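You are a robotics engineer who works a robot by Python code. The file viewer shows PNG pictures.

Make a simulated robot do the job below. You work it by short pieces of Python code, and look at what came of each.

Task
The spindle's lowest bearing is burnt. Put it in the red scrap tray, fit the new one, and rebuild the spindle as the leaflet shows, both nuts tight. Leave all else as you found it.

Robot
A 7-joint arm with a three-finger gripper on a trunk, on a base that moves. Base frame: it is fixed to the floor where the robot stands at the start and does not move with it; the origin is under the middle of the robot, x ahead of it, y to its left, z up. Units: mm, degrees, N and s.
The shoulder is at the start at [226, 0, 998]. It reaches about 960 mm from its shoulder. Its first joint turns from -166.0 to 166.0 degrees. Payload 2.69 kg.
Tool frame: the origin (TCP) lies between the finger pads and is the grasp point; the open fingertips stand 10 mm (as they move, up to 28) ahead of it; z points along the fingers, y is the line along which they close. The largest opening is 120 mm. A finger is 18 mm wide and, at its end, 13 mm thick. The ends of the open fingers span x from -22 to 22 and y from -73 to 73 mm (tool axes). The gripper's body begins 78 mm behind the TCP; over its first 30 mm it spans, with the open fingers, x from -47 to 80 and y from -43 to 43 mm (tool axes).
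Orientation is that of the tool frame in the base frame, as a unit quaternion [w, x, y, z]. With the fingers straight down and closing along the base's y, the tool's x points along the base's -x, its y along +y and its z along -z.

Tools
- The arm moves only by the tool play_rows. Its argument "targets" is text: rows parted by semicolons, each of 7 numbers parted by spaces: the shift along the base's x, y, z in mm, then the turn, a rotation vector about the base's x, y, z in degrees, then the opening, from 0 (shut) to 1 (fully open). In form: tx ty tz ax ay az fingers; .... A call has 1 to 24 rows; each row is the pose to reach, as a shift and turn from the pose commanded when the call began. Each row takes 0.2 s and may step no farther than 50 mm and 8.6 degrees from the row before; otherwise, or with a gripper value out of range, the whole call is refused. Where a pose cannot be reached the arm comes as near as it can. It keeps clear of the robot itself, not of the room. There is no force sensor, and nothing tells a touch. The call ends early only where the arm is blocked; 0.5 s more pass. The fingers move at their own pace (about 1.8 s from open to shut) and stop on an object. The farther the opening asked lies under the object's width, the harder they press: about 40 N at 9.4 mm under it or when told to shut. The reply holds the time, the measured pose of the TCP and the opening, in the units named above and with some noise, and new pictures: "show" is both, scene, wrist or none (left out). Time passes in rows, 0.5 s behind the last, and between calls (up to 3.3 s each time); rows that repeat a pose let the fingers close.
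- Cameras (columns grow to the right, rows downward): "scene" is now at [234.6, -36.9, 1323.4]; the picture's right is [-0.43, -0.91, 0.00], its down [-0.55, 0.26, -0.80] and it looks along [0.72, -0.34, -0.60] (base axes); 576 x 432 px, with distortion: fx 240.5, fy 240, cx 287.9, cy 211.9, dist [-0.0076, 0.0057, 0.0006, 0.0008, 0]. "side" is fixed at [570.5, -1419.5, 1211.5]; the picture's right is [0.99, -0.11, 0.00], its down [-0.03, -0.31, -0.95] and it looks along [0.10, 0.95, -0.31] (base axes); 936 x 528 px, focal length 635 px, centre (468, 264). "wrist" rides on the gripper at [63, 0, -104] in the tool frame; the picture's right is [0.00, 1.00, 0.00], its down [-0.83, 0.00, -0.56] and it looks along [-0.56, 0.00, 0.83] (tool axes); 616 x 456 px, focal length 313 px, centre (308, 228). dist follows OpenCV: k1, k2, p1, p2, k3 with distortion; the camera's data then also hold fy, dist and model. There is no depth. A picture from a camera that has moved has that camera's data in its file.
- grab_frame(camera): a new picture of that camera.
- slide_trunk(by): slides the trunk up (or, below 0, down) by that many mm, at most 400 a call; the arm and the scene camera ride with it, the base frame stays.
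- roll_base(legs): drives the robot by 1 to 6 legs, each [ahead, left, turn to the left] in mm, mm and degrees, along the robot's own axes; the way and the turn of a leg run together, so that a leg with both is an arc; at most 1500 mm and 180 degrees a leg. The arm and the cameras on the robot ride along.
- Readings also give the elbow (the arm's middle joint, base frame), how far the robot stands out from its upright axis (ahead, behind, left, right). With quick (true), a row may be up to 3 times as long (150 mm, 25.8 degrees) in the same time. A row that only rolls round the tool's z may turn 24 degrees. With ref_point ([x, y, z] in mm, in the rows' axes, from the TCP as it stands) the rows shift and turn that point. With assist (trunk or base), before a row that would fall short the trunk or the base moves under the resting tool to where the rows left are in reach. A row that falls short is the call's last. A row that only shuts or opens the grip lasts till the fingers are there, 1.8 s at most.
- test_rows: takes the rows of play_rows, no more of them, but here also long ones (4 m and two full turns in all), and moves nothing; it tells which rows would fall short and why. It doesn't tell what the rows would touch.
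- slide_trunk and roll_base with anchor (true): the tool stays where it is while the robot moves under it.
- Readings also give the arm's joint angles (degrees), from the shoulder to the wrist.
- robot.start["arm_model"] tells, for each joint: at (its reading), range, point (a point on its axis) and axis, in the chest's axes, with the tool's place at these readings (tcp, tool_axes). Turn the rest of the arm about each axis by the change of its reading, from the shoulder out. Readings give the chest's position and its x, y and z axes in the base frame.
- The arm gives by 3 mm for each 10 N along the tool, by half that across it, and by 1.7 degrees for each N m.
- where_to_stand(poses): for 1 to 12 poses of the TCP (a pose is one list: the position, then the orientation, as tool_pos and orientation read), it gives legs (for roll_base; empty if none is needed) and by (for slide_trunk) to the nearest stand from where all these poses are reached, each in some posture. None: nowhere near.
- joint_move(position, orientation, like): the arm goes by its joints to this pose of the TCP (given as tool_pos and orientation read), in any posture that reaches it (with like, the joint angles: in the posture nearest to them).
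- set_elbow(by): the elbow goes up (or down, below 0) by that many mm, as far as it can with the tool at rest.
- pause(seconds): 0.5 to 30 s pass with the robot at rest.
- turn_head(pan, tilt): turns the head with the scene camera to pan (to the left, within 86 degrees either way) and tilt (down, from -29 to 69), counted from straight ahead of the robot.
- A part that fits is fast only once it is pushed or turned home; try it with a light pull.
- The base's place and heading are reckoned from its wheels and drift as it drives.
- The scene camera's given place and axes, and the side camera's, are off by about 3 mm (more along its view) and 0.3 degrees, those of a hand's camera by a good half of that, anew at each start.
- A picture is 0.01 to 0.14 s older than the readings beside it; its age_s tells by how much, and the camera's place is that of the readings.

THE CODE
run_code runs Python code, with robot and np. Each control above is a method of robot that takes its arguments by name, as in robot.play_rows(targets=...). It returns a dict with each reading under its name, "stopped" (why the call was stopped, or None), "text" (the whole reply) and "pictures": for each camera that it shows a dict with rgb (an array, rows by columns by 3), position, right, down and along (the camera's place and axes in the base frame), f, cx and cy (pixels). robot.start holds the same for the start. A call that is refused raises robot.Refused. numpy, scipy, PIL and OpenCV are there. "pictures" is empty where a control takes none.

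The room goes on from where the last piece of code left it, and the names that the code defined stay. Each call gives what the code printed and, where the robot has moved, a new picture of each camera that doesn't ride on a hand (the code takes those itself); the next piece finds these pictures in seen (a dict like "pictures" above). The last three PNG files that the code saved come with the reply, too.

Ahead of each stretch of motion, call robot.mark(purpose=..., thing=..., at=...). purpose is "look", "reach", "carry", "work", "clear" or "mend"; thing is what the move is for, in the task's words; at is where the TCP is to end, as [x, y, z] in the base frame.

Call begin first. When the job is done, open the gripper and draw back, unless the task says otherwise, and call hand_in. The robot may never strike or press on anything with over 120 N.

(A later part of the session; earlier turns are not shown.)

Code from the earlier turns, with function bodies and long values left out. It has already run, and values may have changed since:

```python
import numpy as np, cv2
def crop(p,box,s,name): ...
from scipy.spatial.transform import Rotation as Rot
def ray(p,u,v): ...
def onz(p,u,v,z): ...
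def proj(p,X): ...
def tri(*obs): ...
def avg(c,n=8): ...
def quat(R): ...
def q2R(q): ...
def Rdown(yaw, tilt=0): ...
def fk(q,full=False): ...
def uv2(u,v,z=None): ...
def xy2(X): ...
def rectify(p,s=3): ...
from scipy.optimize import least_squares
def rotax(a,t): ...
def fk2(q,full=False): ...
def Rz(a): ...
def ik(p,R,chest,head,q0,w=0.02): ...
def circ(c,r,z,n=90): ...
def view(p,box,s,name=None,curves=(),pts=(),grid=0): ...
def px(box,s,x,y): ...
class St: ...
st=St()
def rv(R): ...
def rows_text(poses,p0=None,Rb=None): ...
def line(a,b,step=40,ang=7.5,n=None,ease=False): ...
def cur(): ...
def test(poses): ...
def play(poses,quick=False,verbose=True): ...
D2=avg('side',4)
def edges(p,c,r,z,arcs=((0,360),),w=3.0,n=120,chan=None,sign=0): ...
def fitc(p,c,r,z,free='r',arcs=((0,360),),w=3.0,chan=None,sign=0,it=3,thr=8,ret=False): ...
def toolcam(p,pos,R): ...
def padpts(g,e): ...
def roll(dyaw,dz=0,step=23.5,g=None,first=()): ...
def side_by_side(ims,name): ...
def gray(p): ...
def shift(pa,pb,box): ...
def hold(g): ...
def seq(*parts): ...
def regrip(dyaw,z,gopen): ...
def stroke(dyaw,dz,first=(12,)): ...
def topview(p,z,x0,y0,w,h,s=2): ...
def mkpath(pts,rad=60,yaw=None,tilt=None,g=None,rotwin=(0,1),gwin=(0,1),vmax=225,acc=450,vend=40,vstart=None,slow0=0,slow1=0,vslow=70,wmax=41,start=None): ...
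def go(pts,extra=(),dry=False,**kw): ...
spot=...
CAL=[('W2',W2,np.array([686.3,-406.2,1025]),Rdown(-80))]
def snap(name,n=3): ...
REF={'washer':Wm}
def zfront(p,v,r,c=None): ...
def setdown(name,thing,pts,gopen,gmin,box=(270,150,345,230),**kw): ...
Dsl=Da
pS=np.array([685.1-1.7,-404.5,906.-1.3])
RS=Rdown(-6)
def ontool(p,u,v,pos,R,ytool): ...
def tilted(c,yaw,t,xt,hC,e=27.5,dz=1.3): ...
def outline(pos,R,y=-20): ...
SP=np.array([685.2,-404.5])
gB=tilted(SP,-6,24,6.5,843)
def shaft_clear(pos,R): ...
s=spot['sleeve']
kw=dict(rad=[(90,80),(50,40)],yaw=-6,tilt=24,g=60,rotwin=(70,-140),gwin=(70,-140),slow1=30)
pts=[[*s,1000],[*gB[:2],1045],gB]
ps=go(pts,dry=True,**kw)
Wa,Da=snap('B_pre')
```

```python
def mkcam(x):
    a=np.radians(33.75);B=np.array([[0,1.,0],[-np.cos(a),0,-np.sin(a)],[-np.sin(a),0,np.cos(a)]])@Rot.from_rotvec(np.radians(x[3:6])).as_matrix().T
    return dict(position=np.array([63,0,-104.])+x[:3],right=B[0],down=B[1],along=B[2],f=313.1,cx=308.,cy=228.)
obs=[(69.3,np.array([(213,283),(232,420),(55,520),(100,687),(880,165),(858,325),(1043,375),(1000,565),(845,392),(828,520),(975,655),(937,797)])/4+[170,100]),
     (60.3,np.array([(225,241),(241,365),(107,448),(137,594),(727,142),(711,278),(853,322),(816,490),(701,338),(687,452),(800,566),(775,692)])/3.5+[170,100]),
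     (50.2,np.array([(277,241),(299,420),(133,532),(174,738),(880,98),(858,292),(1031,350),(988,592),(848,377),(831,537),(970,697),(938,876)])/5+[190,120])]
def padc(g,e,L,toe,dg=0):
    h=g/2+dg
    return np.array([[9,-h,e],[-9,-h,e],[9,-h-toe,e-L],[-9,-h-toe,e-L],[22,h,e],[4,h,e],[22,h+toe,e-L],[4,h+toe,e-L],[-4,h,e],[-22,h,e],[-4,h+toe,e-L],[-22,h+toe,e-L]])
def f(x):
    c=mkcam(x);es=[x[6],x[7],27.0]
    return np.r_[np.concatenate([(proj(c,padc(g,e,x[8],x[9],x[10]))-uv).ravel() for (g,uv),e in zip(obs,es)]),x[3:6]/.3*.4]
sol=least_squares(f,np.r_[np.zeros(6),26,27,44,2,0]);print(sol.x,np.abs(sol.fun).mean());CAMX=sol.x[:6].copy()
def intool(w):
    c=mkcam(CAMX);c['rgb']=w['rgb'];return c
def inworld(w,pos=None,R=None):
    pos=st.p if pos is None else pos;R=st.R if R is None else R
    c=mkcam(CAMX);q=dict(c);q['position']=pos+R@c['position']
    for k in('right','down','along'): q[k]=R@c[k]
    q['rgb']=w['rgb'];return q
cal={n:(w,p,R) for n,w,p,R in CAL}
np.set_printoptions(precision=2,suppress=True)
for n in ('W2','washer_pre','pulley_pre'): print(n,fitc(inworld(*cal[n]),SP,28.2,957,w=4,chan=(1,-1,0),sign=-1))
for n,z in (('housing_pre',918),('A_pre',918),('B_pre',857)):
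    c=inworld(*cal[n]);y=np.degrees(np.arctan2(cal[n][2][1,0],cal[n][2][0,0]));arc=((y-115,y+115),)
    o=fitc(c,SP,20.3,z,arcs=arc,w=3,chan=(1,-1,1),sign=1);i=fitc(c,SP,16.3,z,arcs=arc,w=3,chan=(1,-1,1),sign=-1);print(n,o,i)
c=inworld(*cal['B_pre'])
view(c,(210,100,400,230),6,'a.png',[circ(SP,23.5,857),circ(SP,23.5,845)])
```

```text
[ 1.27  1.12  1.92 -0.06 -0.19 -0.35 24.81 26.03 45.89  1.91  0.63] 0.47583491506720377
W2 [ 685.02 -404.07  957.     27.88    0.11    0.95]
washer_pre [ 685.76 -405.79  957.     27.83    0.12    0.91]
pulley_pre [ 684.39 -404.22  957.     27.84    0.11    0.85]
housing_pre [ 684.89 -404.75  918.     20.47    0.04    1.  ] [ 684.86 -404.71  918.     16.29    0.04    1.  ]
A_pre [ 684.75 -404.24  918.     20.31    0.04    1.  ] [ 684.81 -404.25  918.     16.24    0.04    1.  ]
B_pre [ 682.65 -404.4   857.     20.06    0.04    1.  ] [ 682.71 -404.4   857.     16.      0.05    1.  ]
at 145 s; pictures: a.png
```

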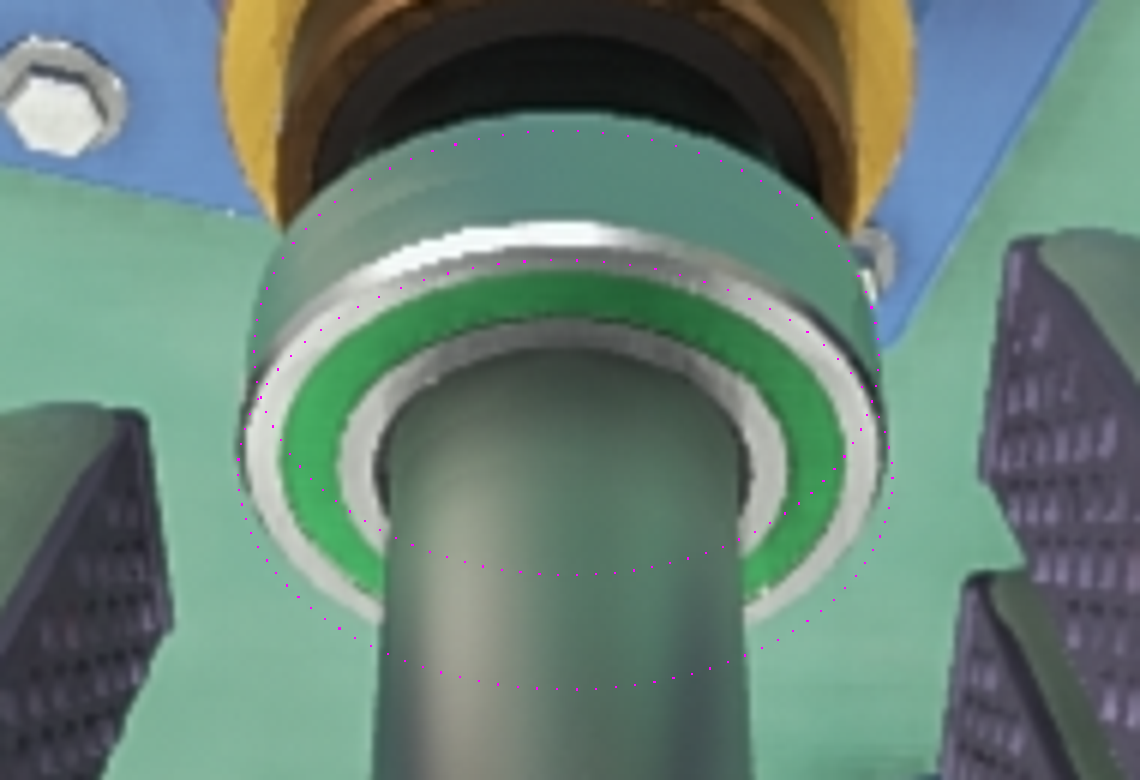

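```python
def sidepose(pos): return np.array(pos)+[-0.9,-0.5,-1.3]
def edgepts(pos,R,g,e=27.0):
    L=lambda a,b:np.linspace(a,b,30)
    segs=[L([9,-g/2,e-44],[9,-g/2,e]),L([9,-g/2,e],[-9,-g/2,e]),L([-9,-g/2,e],[-9,-g/2,e-44]),L([22,g/2,e],[-22,g/2,e]),L([-22,g/2,e],[-22,g/2,e-44]),L([-26,-43,-85],[26,-43,-85]),L([-26,-43,-85],[-26,-43,-135]),L([-46.5,-20,-91.4],[-27,-20,-91.4])]
    return pos+np.concatenate(segs)@R.T
a=view(Da,(435,195,500,305),9,None,[edgepts(sidepose(st.p),st.R,60.3,26)])
b=view(Dsl,(435,185,500,295),9,None,[edgepts(sidepose(pS+[1.7-.8,0,1.3]),RS,46.6,27)])
side_by_side([a,b],'a.png')
```

```text
at 145 s; pictures: a.png
```

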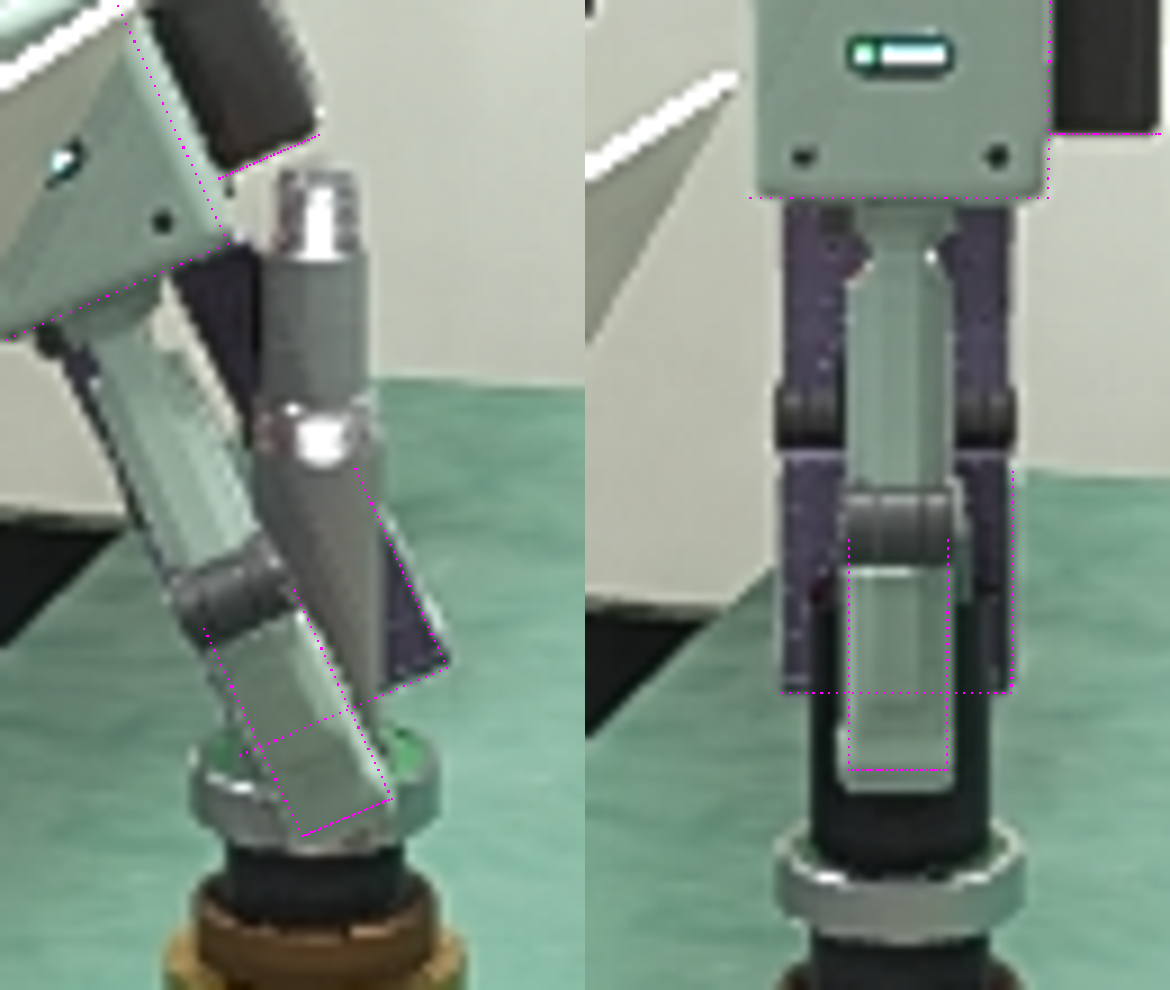

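```python
gB2=gB+[0,-0.3,-2.0]
r=play([(gB2,st.R,56),(gB2,st.R,33)]);Wa=avg('wrist',3);Da=avg('side',3)
robot.mark(purpose="carry",thing="the middle bearing",at=list(gB2+[0,0,137]))
r=go([gB2+[0,0,137]],vmax=70,vend=30)
Wb,Db=snap('B_hover')
side_by_side([view(w,(220,90,400,260),4) for w in (Wa,Wb)],'a.png');view(Db,(435,160,505,320),8,'b.png')
```

```text
t 145.5 cmd [ 679.98 -404.25  876.37] err [0.22 0.95 0.53] rot err [ 0.25 -0.05 -0.16] gap 45.3 q [-14. 109.  82. 130.  93.  92.  69.] chest [278.3, -106.6, 998.1]
t 148.1 cmd [ 679.98 -404.25 1013.37] err [ 0.02 -0.55  0.23] rot err [ 0.16 -0.05 -0.29] gap 45.3 q [-15. 117.  66. 120.  78. 102.  78.] chest [278.3, -106.7, 997.7]
at 148 s; pictures: scene, side, a.png, b.png
```

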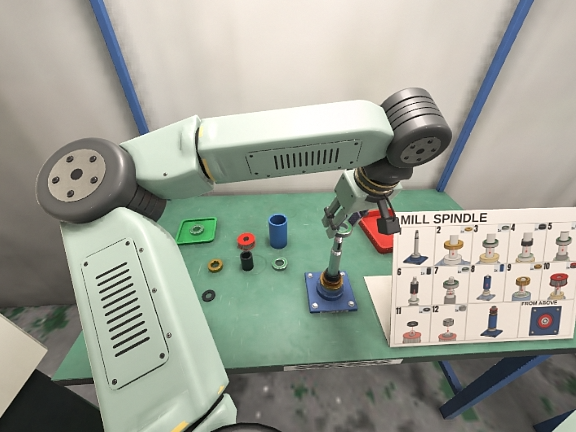

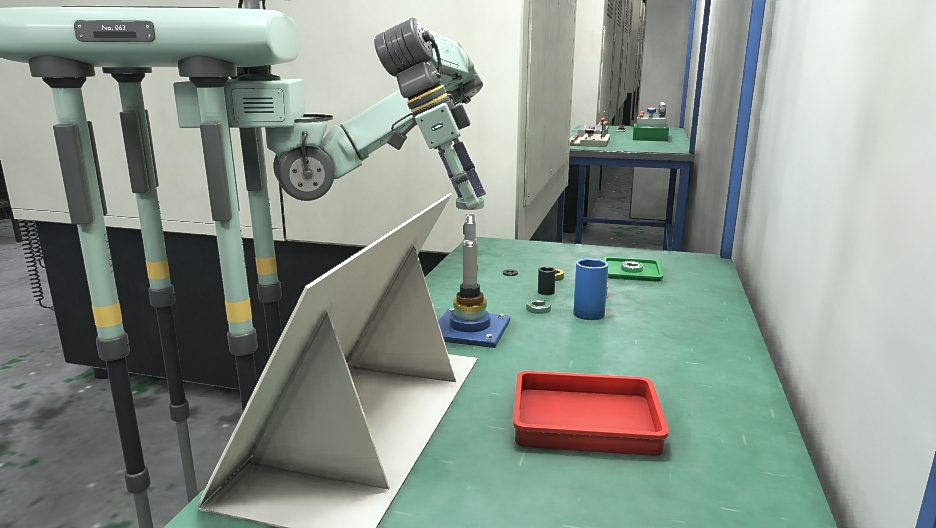

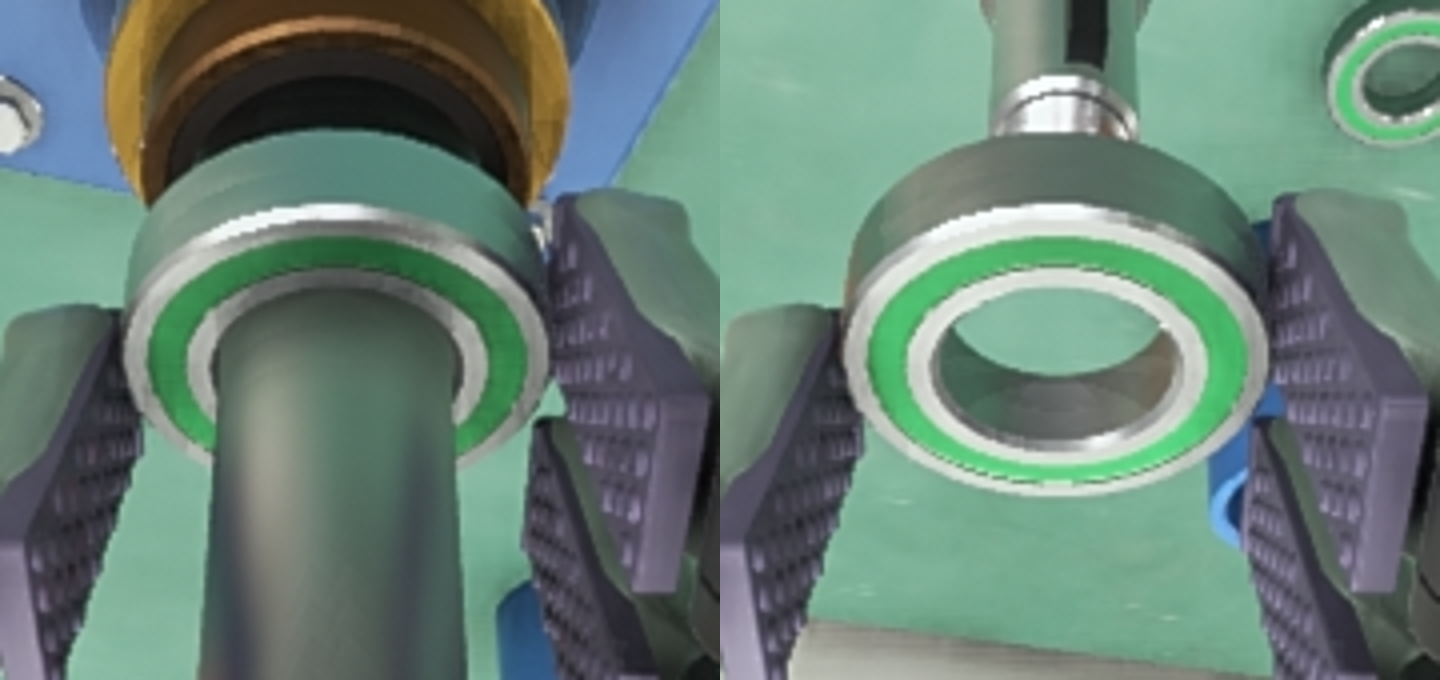

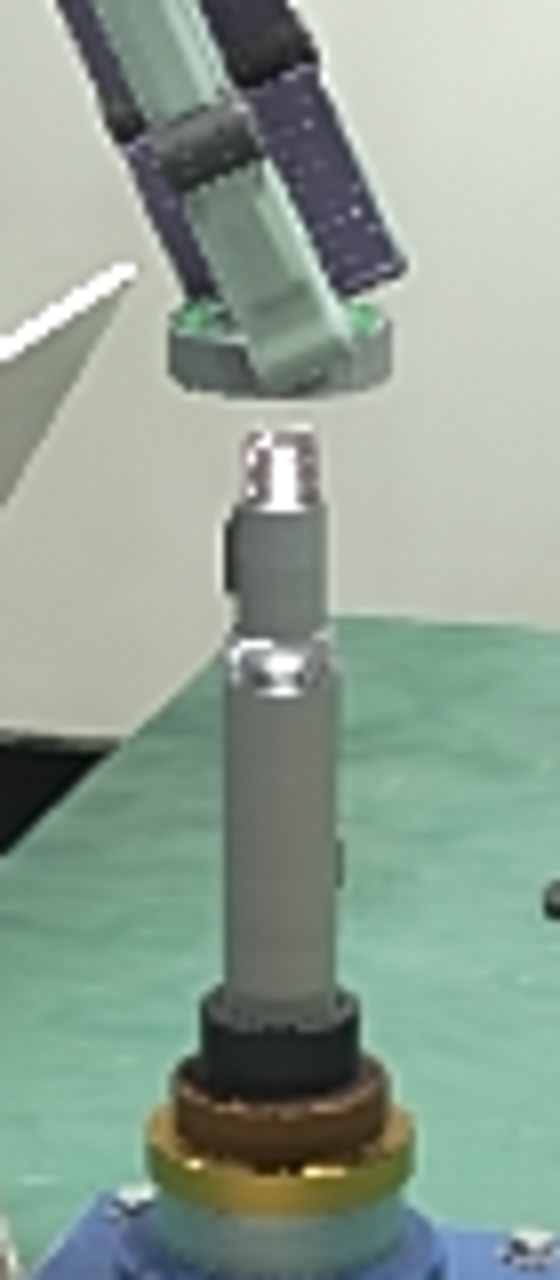

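```python
REF['B_hover']=Wb;REF['B_hover_side']=Db;REF['B_seated']=Wa
s=spot['B'];pB=tilted(s,-6,24,6.5,759.6);print(pB)
Wn,Wm=setdown('B',"the middle bearing",[[*(st.p[:2]+(pB[:2]-st.p[:2])*.3),1020],[*pB[:2],980],pB],60,42,box=(262,140,345,215),rad=[30,90],slow1=15)
side_by_side([view(w,(220,90,400,260),4) for w in (Wn,Wm)],'c.png')
gS=tilted(SP+[0,-.2],-6,32,7.5,828.2);print(gS)
kw=dict(rad=[(90,80),(50,40)],yaw=-6,tilt=32,g=47,rotwin=(70,-140),gwin=(70,-140),slow1=30)
pts=[[*pB[:2],1000],[*gS[:2],1040],gS]
ps=go(pts,dry=True,**kw);print([round(shaft_clear(p,R)) for p,R,g in ps])
```

```text
[ 767.06 -196.21  794.97]
t 150.8 cmd [ 767.06 -196.21  794.97] err [ 1.74 -1.29 -0.07] rot err [ 0.16 -0.05 -0.29] gap 45.3 q [-55.  90.  87. 141. 111.  88. 100.] chest [278.1, -107.4, 994.0]
t 151.4 cmd [ 767.06 -196.21  794.97] err [ 1.74 -1.29 -0.07] rot err [ 0.16 -0.05 -0.29] gap 59.6 q [-55.  90.  87. 141. 111.  88. 100.] chest [278.2, -107.4, 993.9]
settle (np.float64(0.0), np.float64(-4.9), 0.94)
[ 677.03 -403.84  864.48]
16 rows
every row is in reach
[203, 203, 203, 208, 205, 191, 167, 147, 138, 132, 99, 62, 33, 23, 12, 9]
at 151 s; pictures: scene, side, c.png
```

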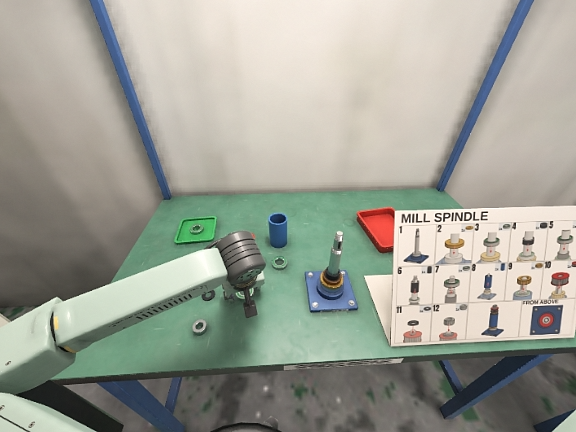

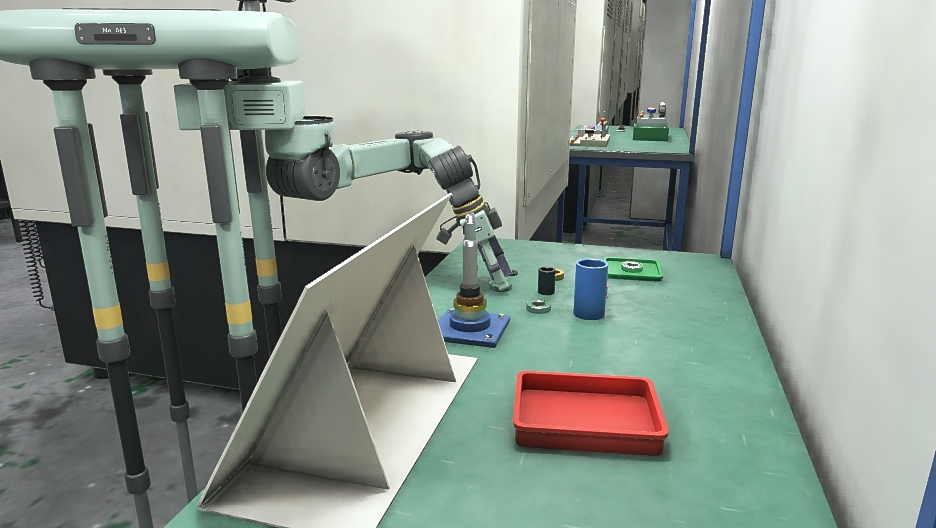

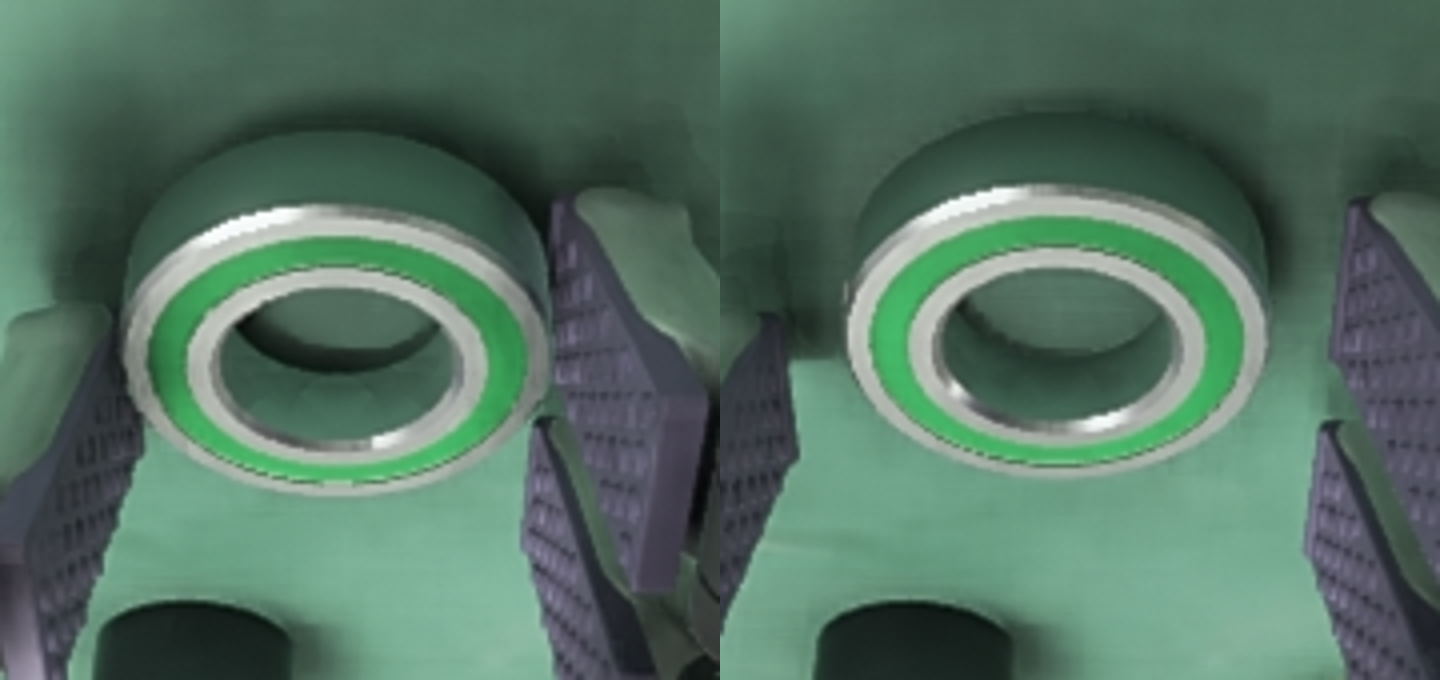

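```python
robot.mark(purpose="reach",thing="the short spacer",at=list(gS))
r=go(pts,**kw)
Wa,Da=snap('spacer_pre')
view(inworld(Wa),(200,90,420,280),5,'a.png',[circ(SP,17,845),circ(SP,23.5,829)]);view(Da,(425,195,505,325),9,'b.png',[edgepts(sidepose(st.p),st.R,47,27)])
```

```text
t 155.1 cmd [ 677.03 -403.84  864.48] err [ 0.47 -0.06  0.32] rot err [ 0.11  0.14 -0.17] gap 46.7 q [-12. 111.  86. 135. 100.  93.  62.] chest [277.8, -106.9, 994.5]
at 155 s; pictures: scene, side, a.png, b.png
```

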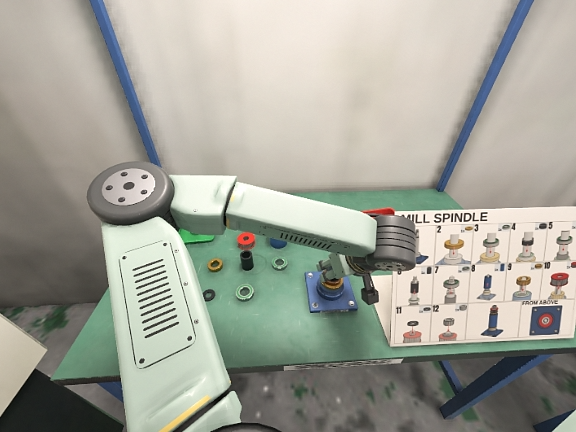

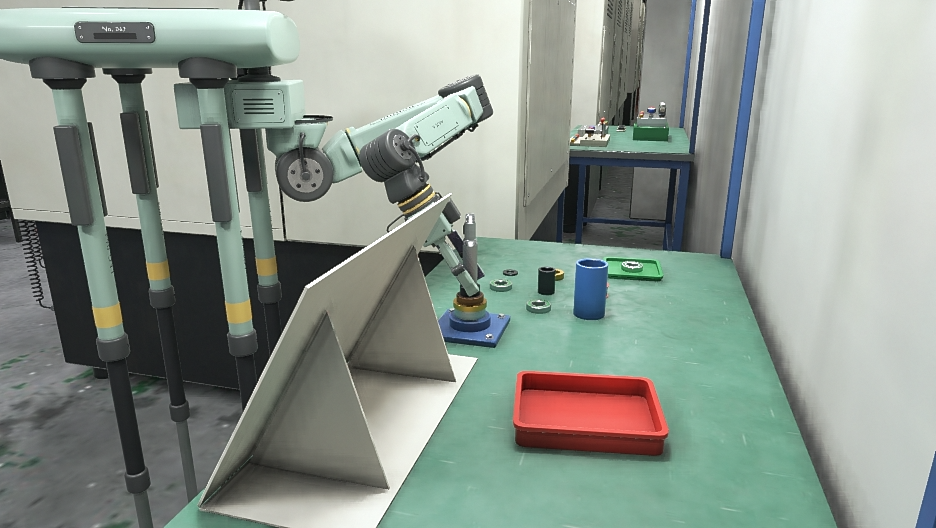

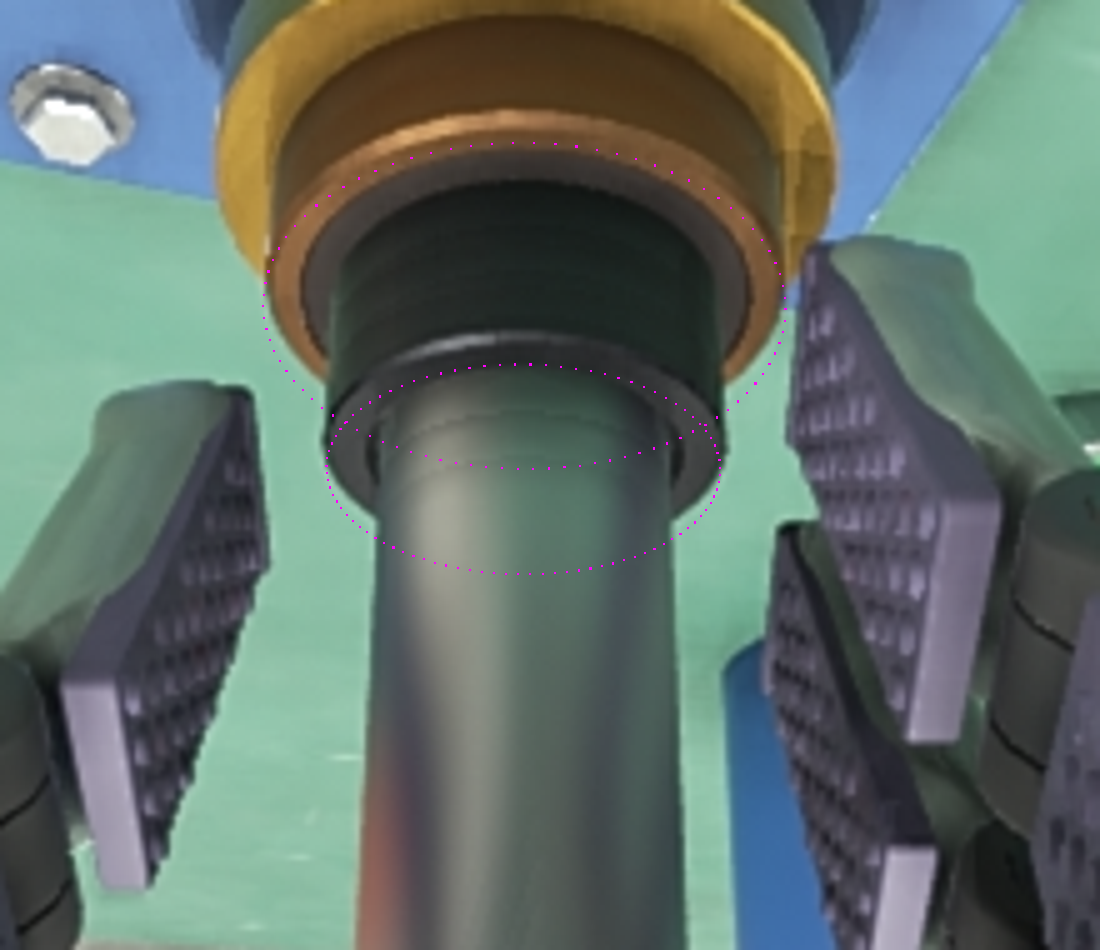

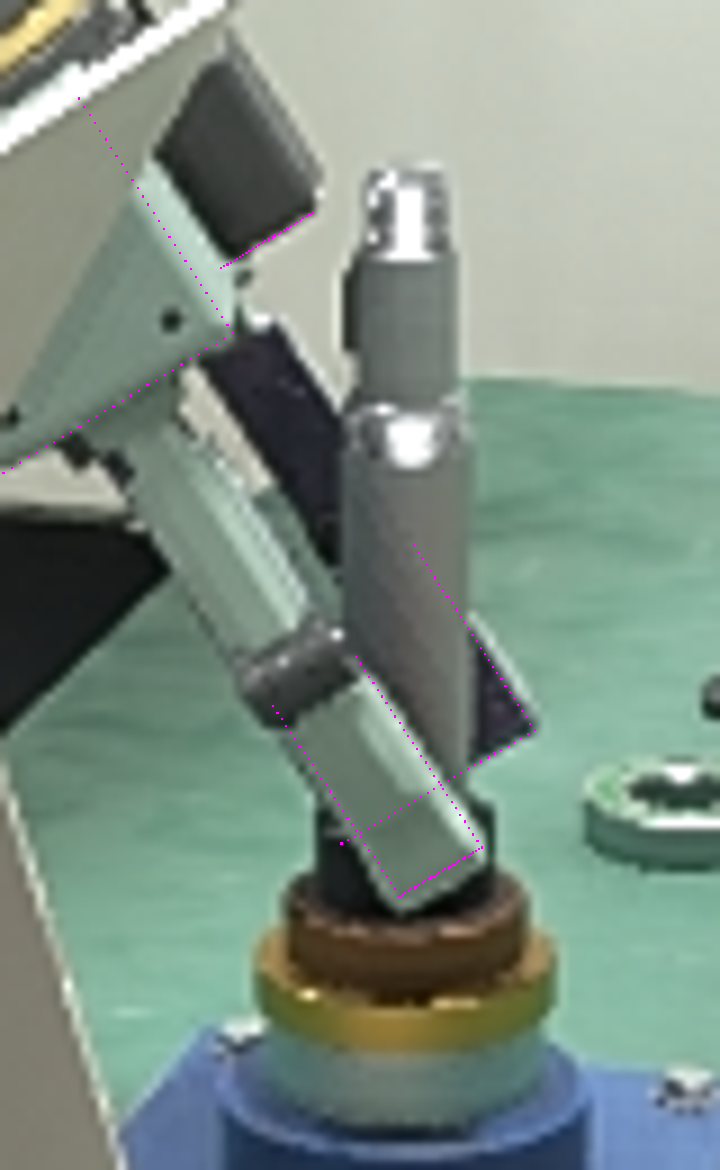

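```python
r=play(hold(20));Wa=avg('wrist',3);REF['spacer_seated']=Wa
assert r['finger_gap']<38
robot.mark(purpose="carry",thing="the short spacer",at=list(gS+[0,0,153]))
r=go([gS+[0,0,153]],vmax=75,vend=30)
Wb,Db=snap('spacer_hover');REF['spacer_hover']=Wb;REF['spacer_hover_side']=Db
side_by_side([view(w,(220,90,400,260),4) for w in (Wa,Wb)],'a.png');view(Db,(435,160,505,320),8,'b.png')
spot['spacer']=np.array([755.,-288]);pS_=tilted(spot['spacer'],5,32,7.5,759.6);print(pS_)
kw=dict(rad=[30,90],slow1=15,yaw=5,rotwin=(20,-30));pts=[[*(st.p[:2]+(pS_[:2]-st.p[:2])*.4),1022],[*pS_[:2],990],pS_]
go(pts,dry=True,**kw);
```

```text
t 156.0 cmd [ 677.03 -403.84  864.48] err [0.47 0.04 0.22] rot err [ 0.14  0.13 -0.28] gap 34.1 q [-12. 111.  86. 135. 100.  93.  62.] chest [277.9, -106.9, 994.4]
t 158.6 cmd [ 677.03 -403.84 1017.48] err [ 0.47 -0.86  0.62] rot err [ 0.11  0.25 -0.18] gap 34.1 q [-15. 119.  65. 124.  83. 102.  75.] chest [277.7, -106.4, 994.4]
[ 746.82 -288.72  795.88]
10 rows
every row is in reach
at 159 s; pictures: scene, side, a.png, b.png
```

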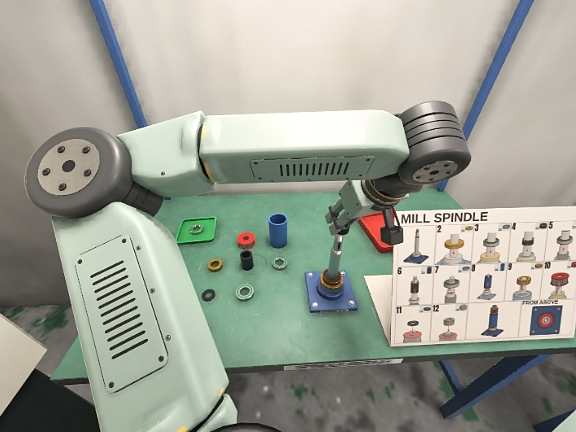

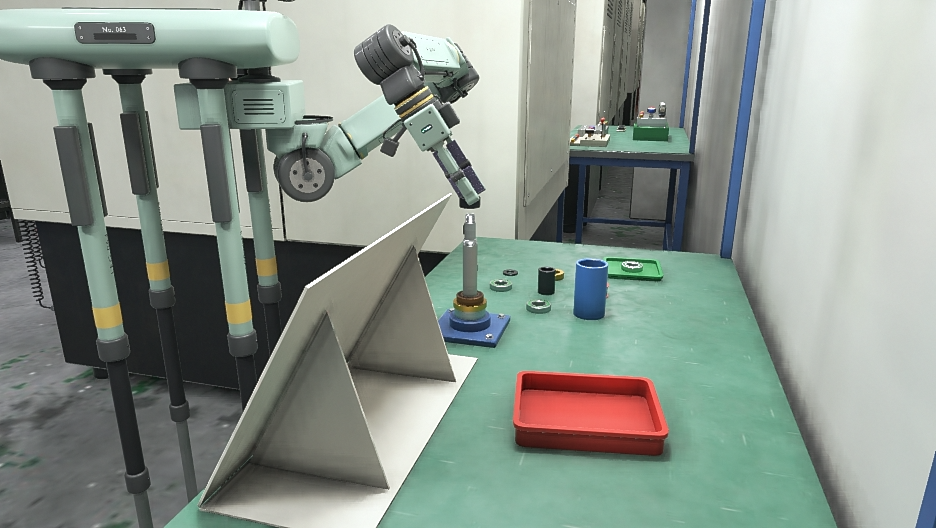

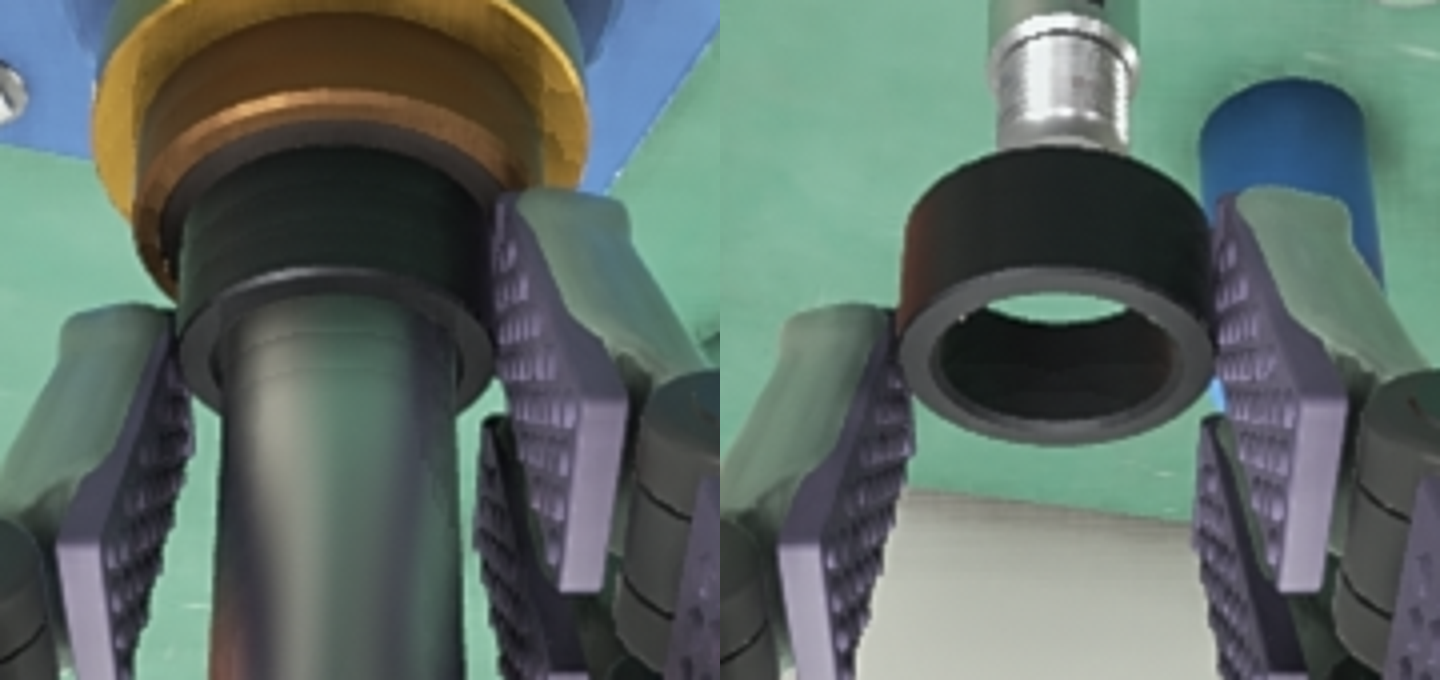

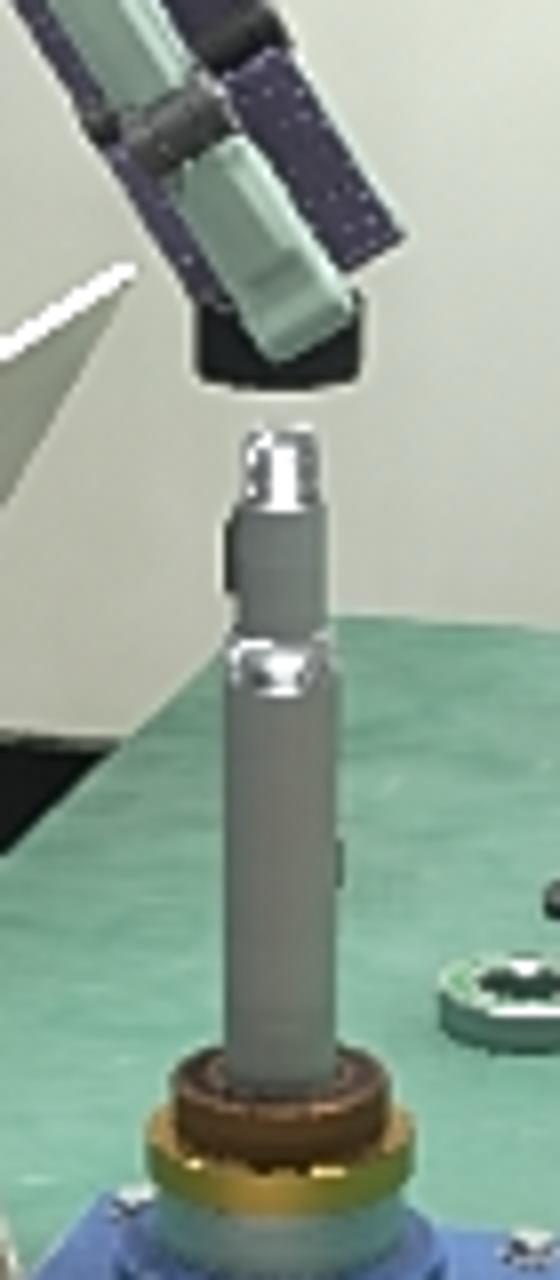

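```python
pS_[2]=795.6;pts[-1]=pS_
Wn,Wm=setdown('spacer',"the short spacer",pts,47,30,box=(270,135,340,200),**kw)
side_by_side([view(w,(220,90,400,260),4) for w in (Wn,Wm)],'c.png')
gX=tilted(SP+[0.2,-.2],-6,32.5,8,815.9);print(gX)
kw=dict(rad=[(90,60),(40,40)],yaw=-6,tilt=32.5,g=55,rotwin=(70,-140),gwin=(30,-140),slow1=30)
pts=[[*pS_[:2],1020],[*gX[:2],1045],gX]
ps=go(pts,dry=True,**kw);print([round(shaft_clear(p,R)) for p,R,g in ps])
robot.mark(purpose="reach",thing="the burnt bearing",at=list(gX))
r=go(pts,**kw)
Wa,Da=snap('burnt_pre')
view(inworld(Wa),(200,90,420,280),5,'a.png',[circ(SP,28.5,814.7),circ(SP,23.5,826.7)]);view(Da,(425,195,505,325),9,'b.png',[edgepts(sidepose(st.p),st.R,55,26.6)])
```

```text
t 161.0 cmd [ 746.82 -288.72  795.6 ] err [1.58 0.22 1.7 ] rot err [-0.08 -0.08 -0.13] gap 34.1 q [-31. 100.  94. 140. 116.  93.  66.] chest [278.2, -107.3, 995.8]
t 161.8 cmd [ 746.82 -288.72  795.6 ] err [ 1.08 -0.08 -0.3 ] rot err [ 0.03 -0.08 -0.1 ] gap 46.7 q [-31. 100.  94. 140. 116.  93.  66.] chest [278.3, -107.4, 995.6]
settle (np.float64(0.2999999999999998), np.float64(1.7999999999999998), 0.98)
[ 677.42 -403.86  852.21]
15 rows
every row is in reach
[98, 98, 99, 106, 119, 133, 136, 138, 122, 86, 50, 25, 13, 9, 5]
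t 165.3 cmd [ 677.42 -403.86  852.21] err [ 0.88 -0.54 -0.11] rot err [-0.08 -0.05  0.13] gap 54.6 q [-11. 108.  86. 135. 103.  95.  61.] chest [278.0, -107.0, 992.8]
at 165 s; pictures: scene, side, c.png, a.png, b.png
```

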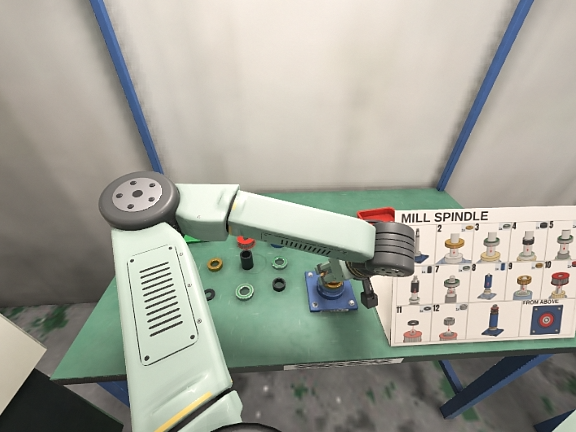

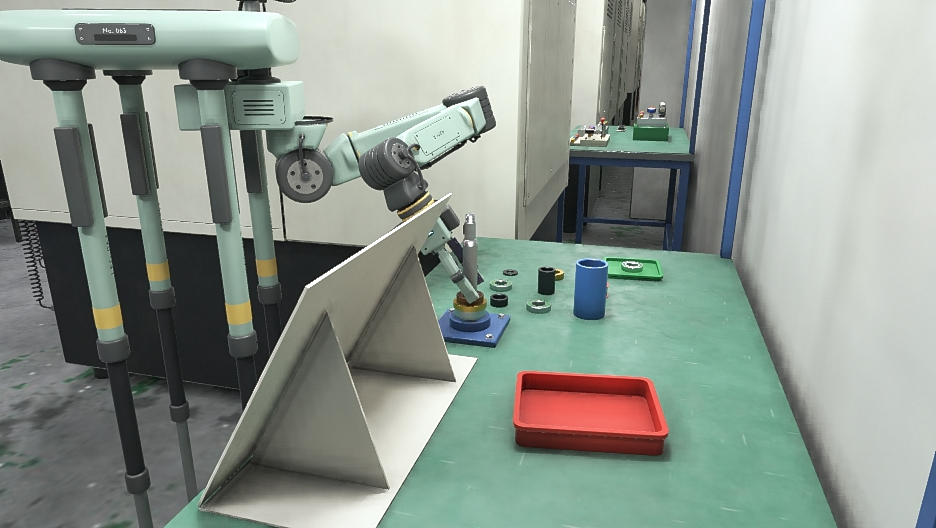

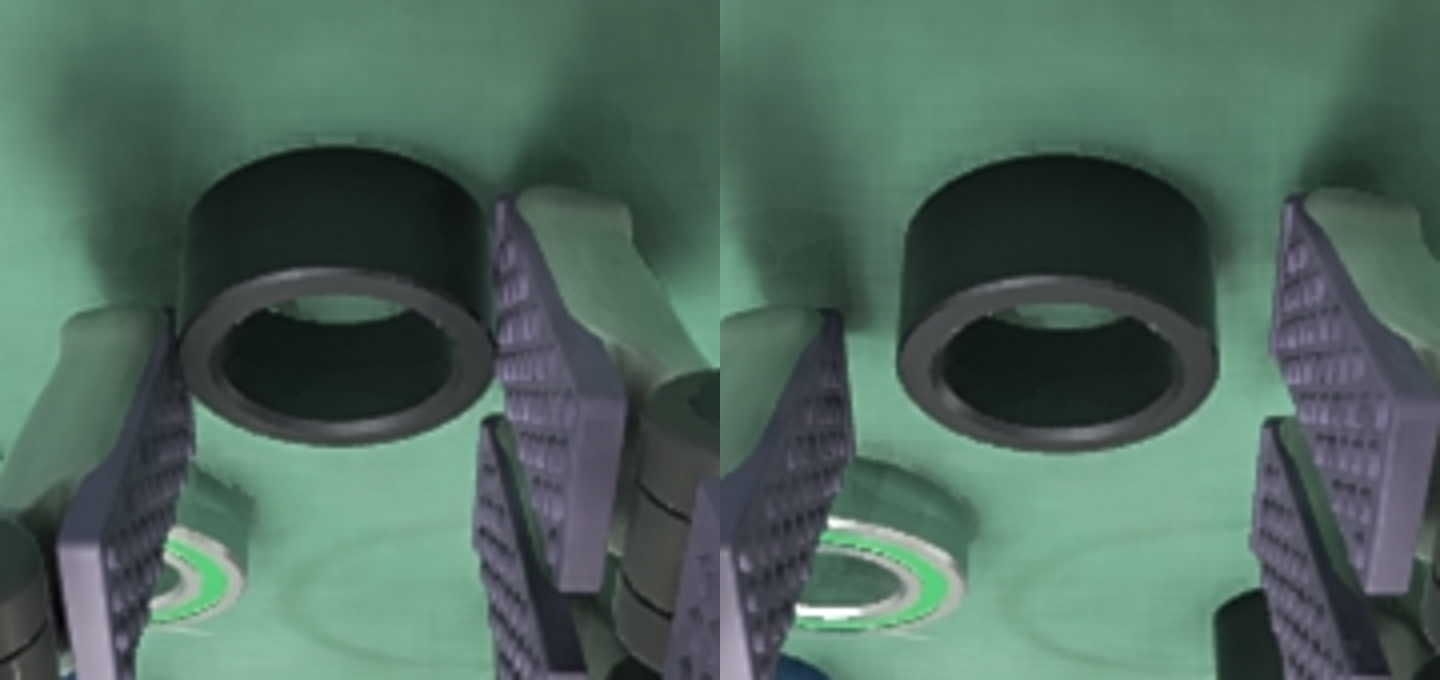

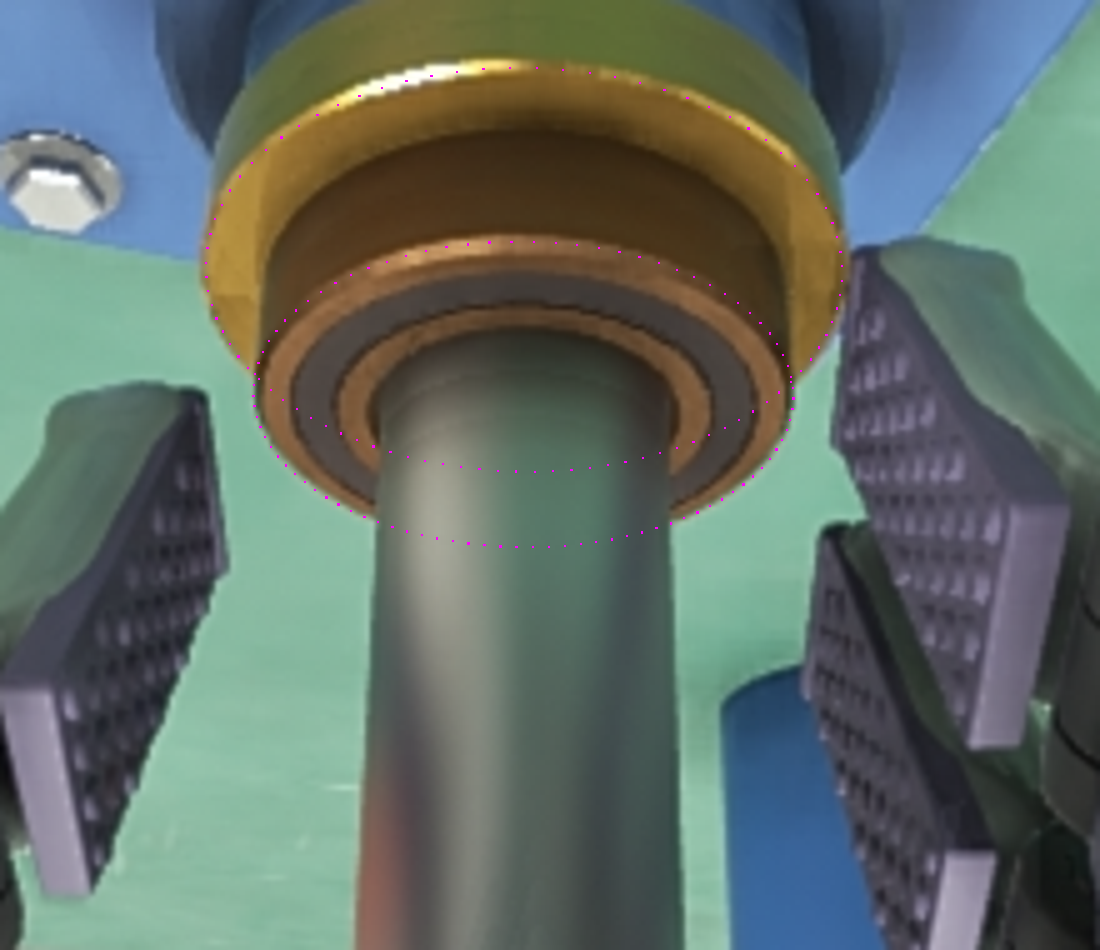

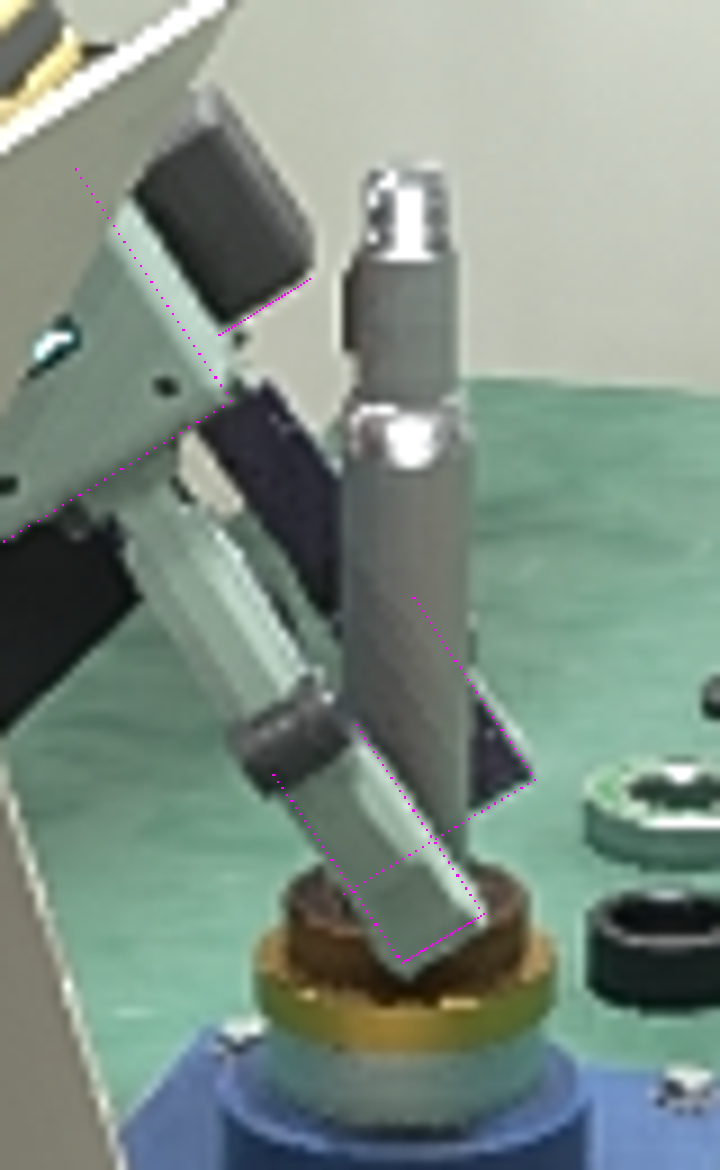

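```python
gX2=gX+[0,0,-2.0]
r=play([(gX,st.R,48.6),(gX2,st.R,48.6),(gX2,st.R,33)])
Wa,Da=snap('burnt_grip');REF['burnt_seated']=Wa
view(inworld(Wa),(200,90,420,280),5,'a.png',[circ(SP,28.5,814.7),circ(SP,23.5,826.7)]);view(Da,(425,195,505,325),9,'b.png',[edgepts(sidepose(st.p),st.R,47,27)])
```

```text
t 166.6 cmd [ 677.42 -403.86  850.21] err [-0.42 -0.24  0.99] rot err [0.14 0.05 0.19] gap 45.7 q [-11. 108.  87. 135. 104.  96.  61.] chest [277.9, -106.8, 992.8]
at 167 s; pictures: scene, side, a.png, b.png
```

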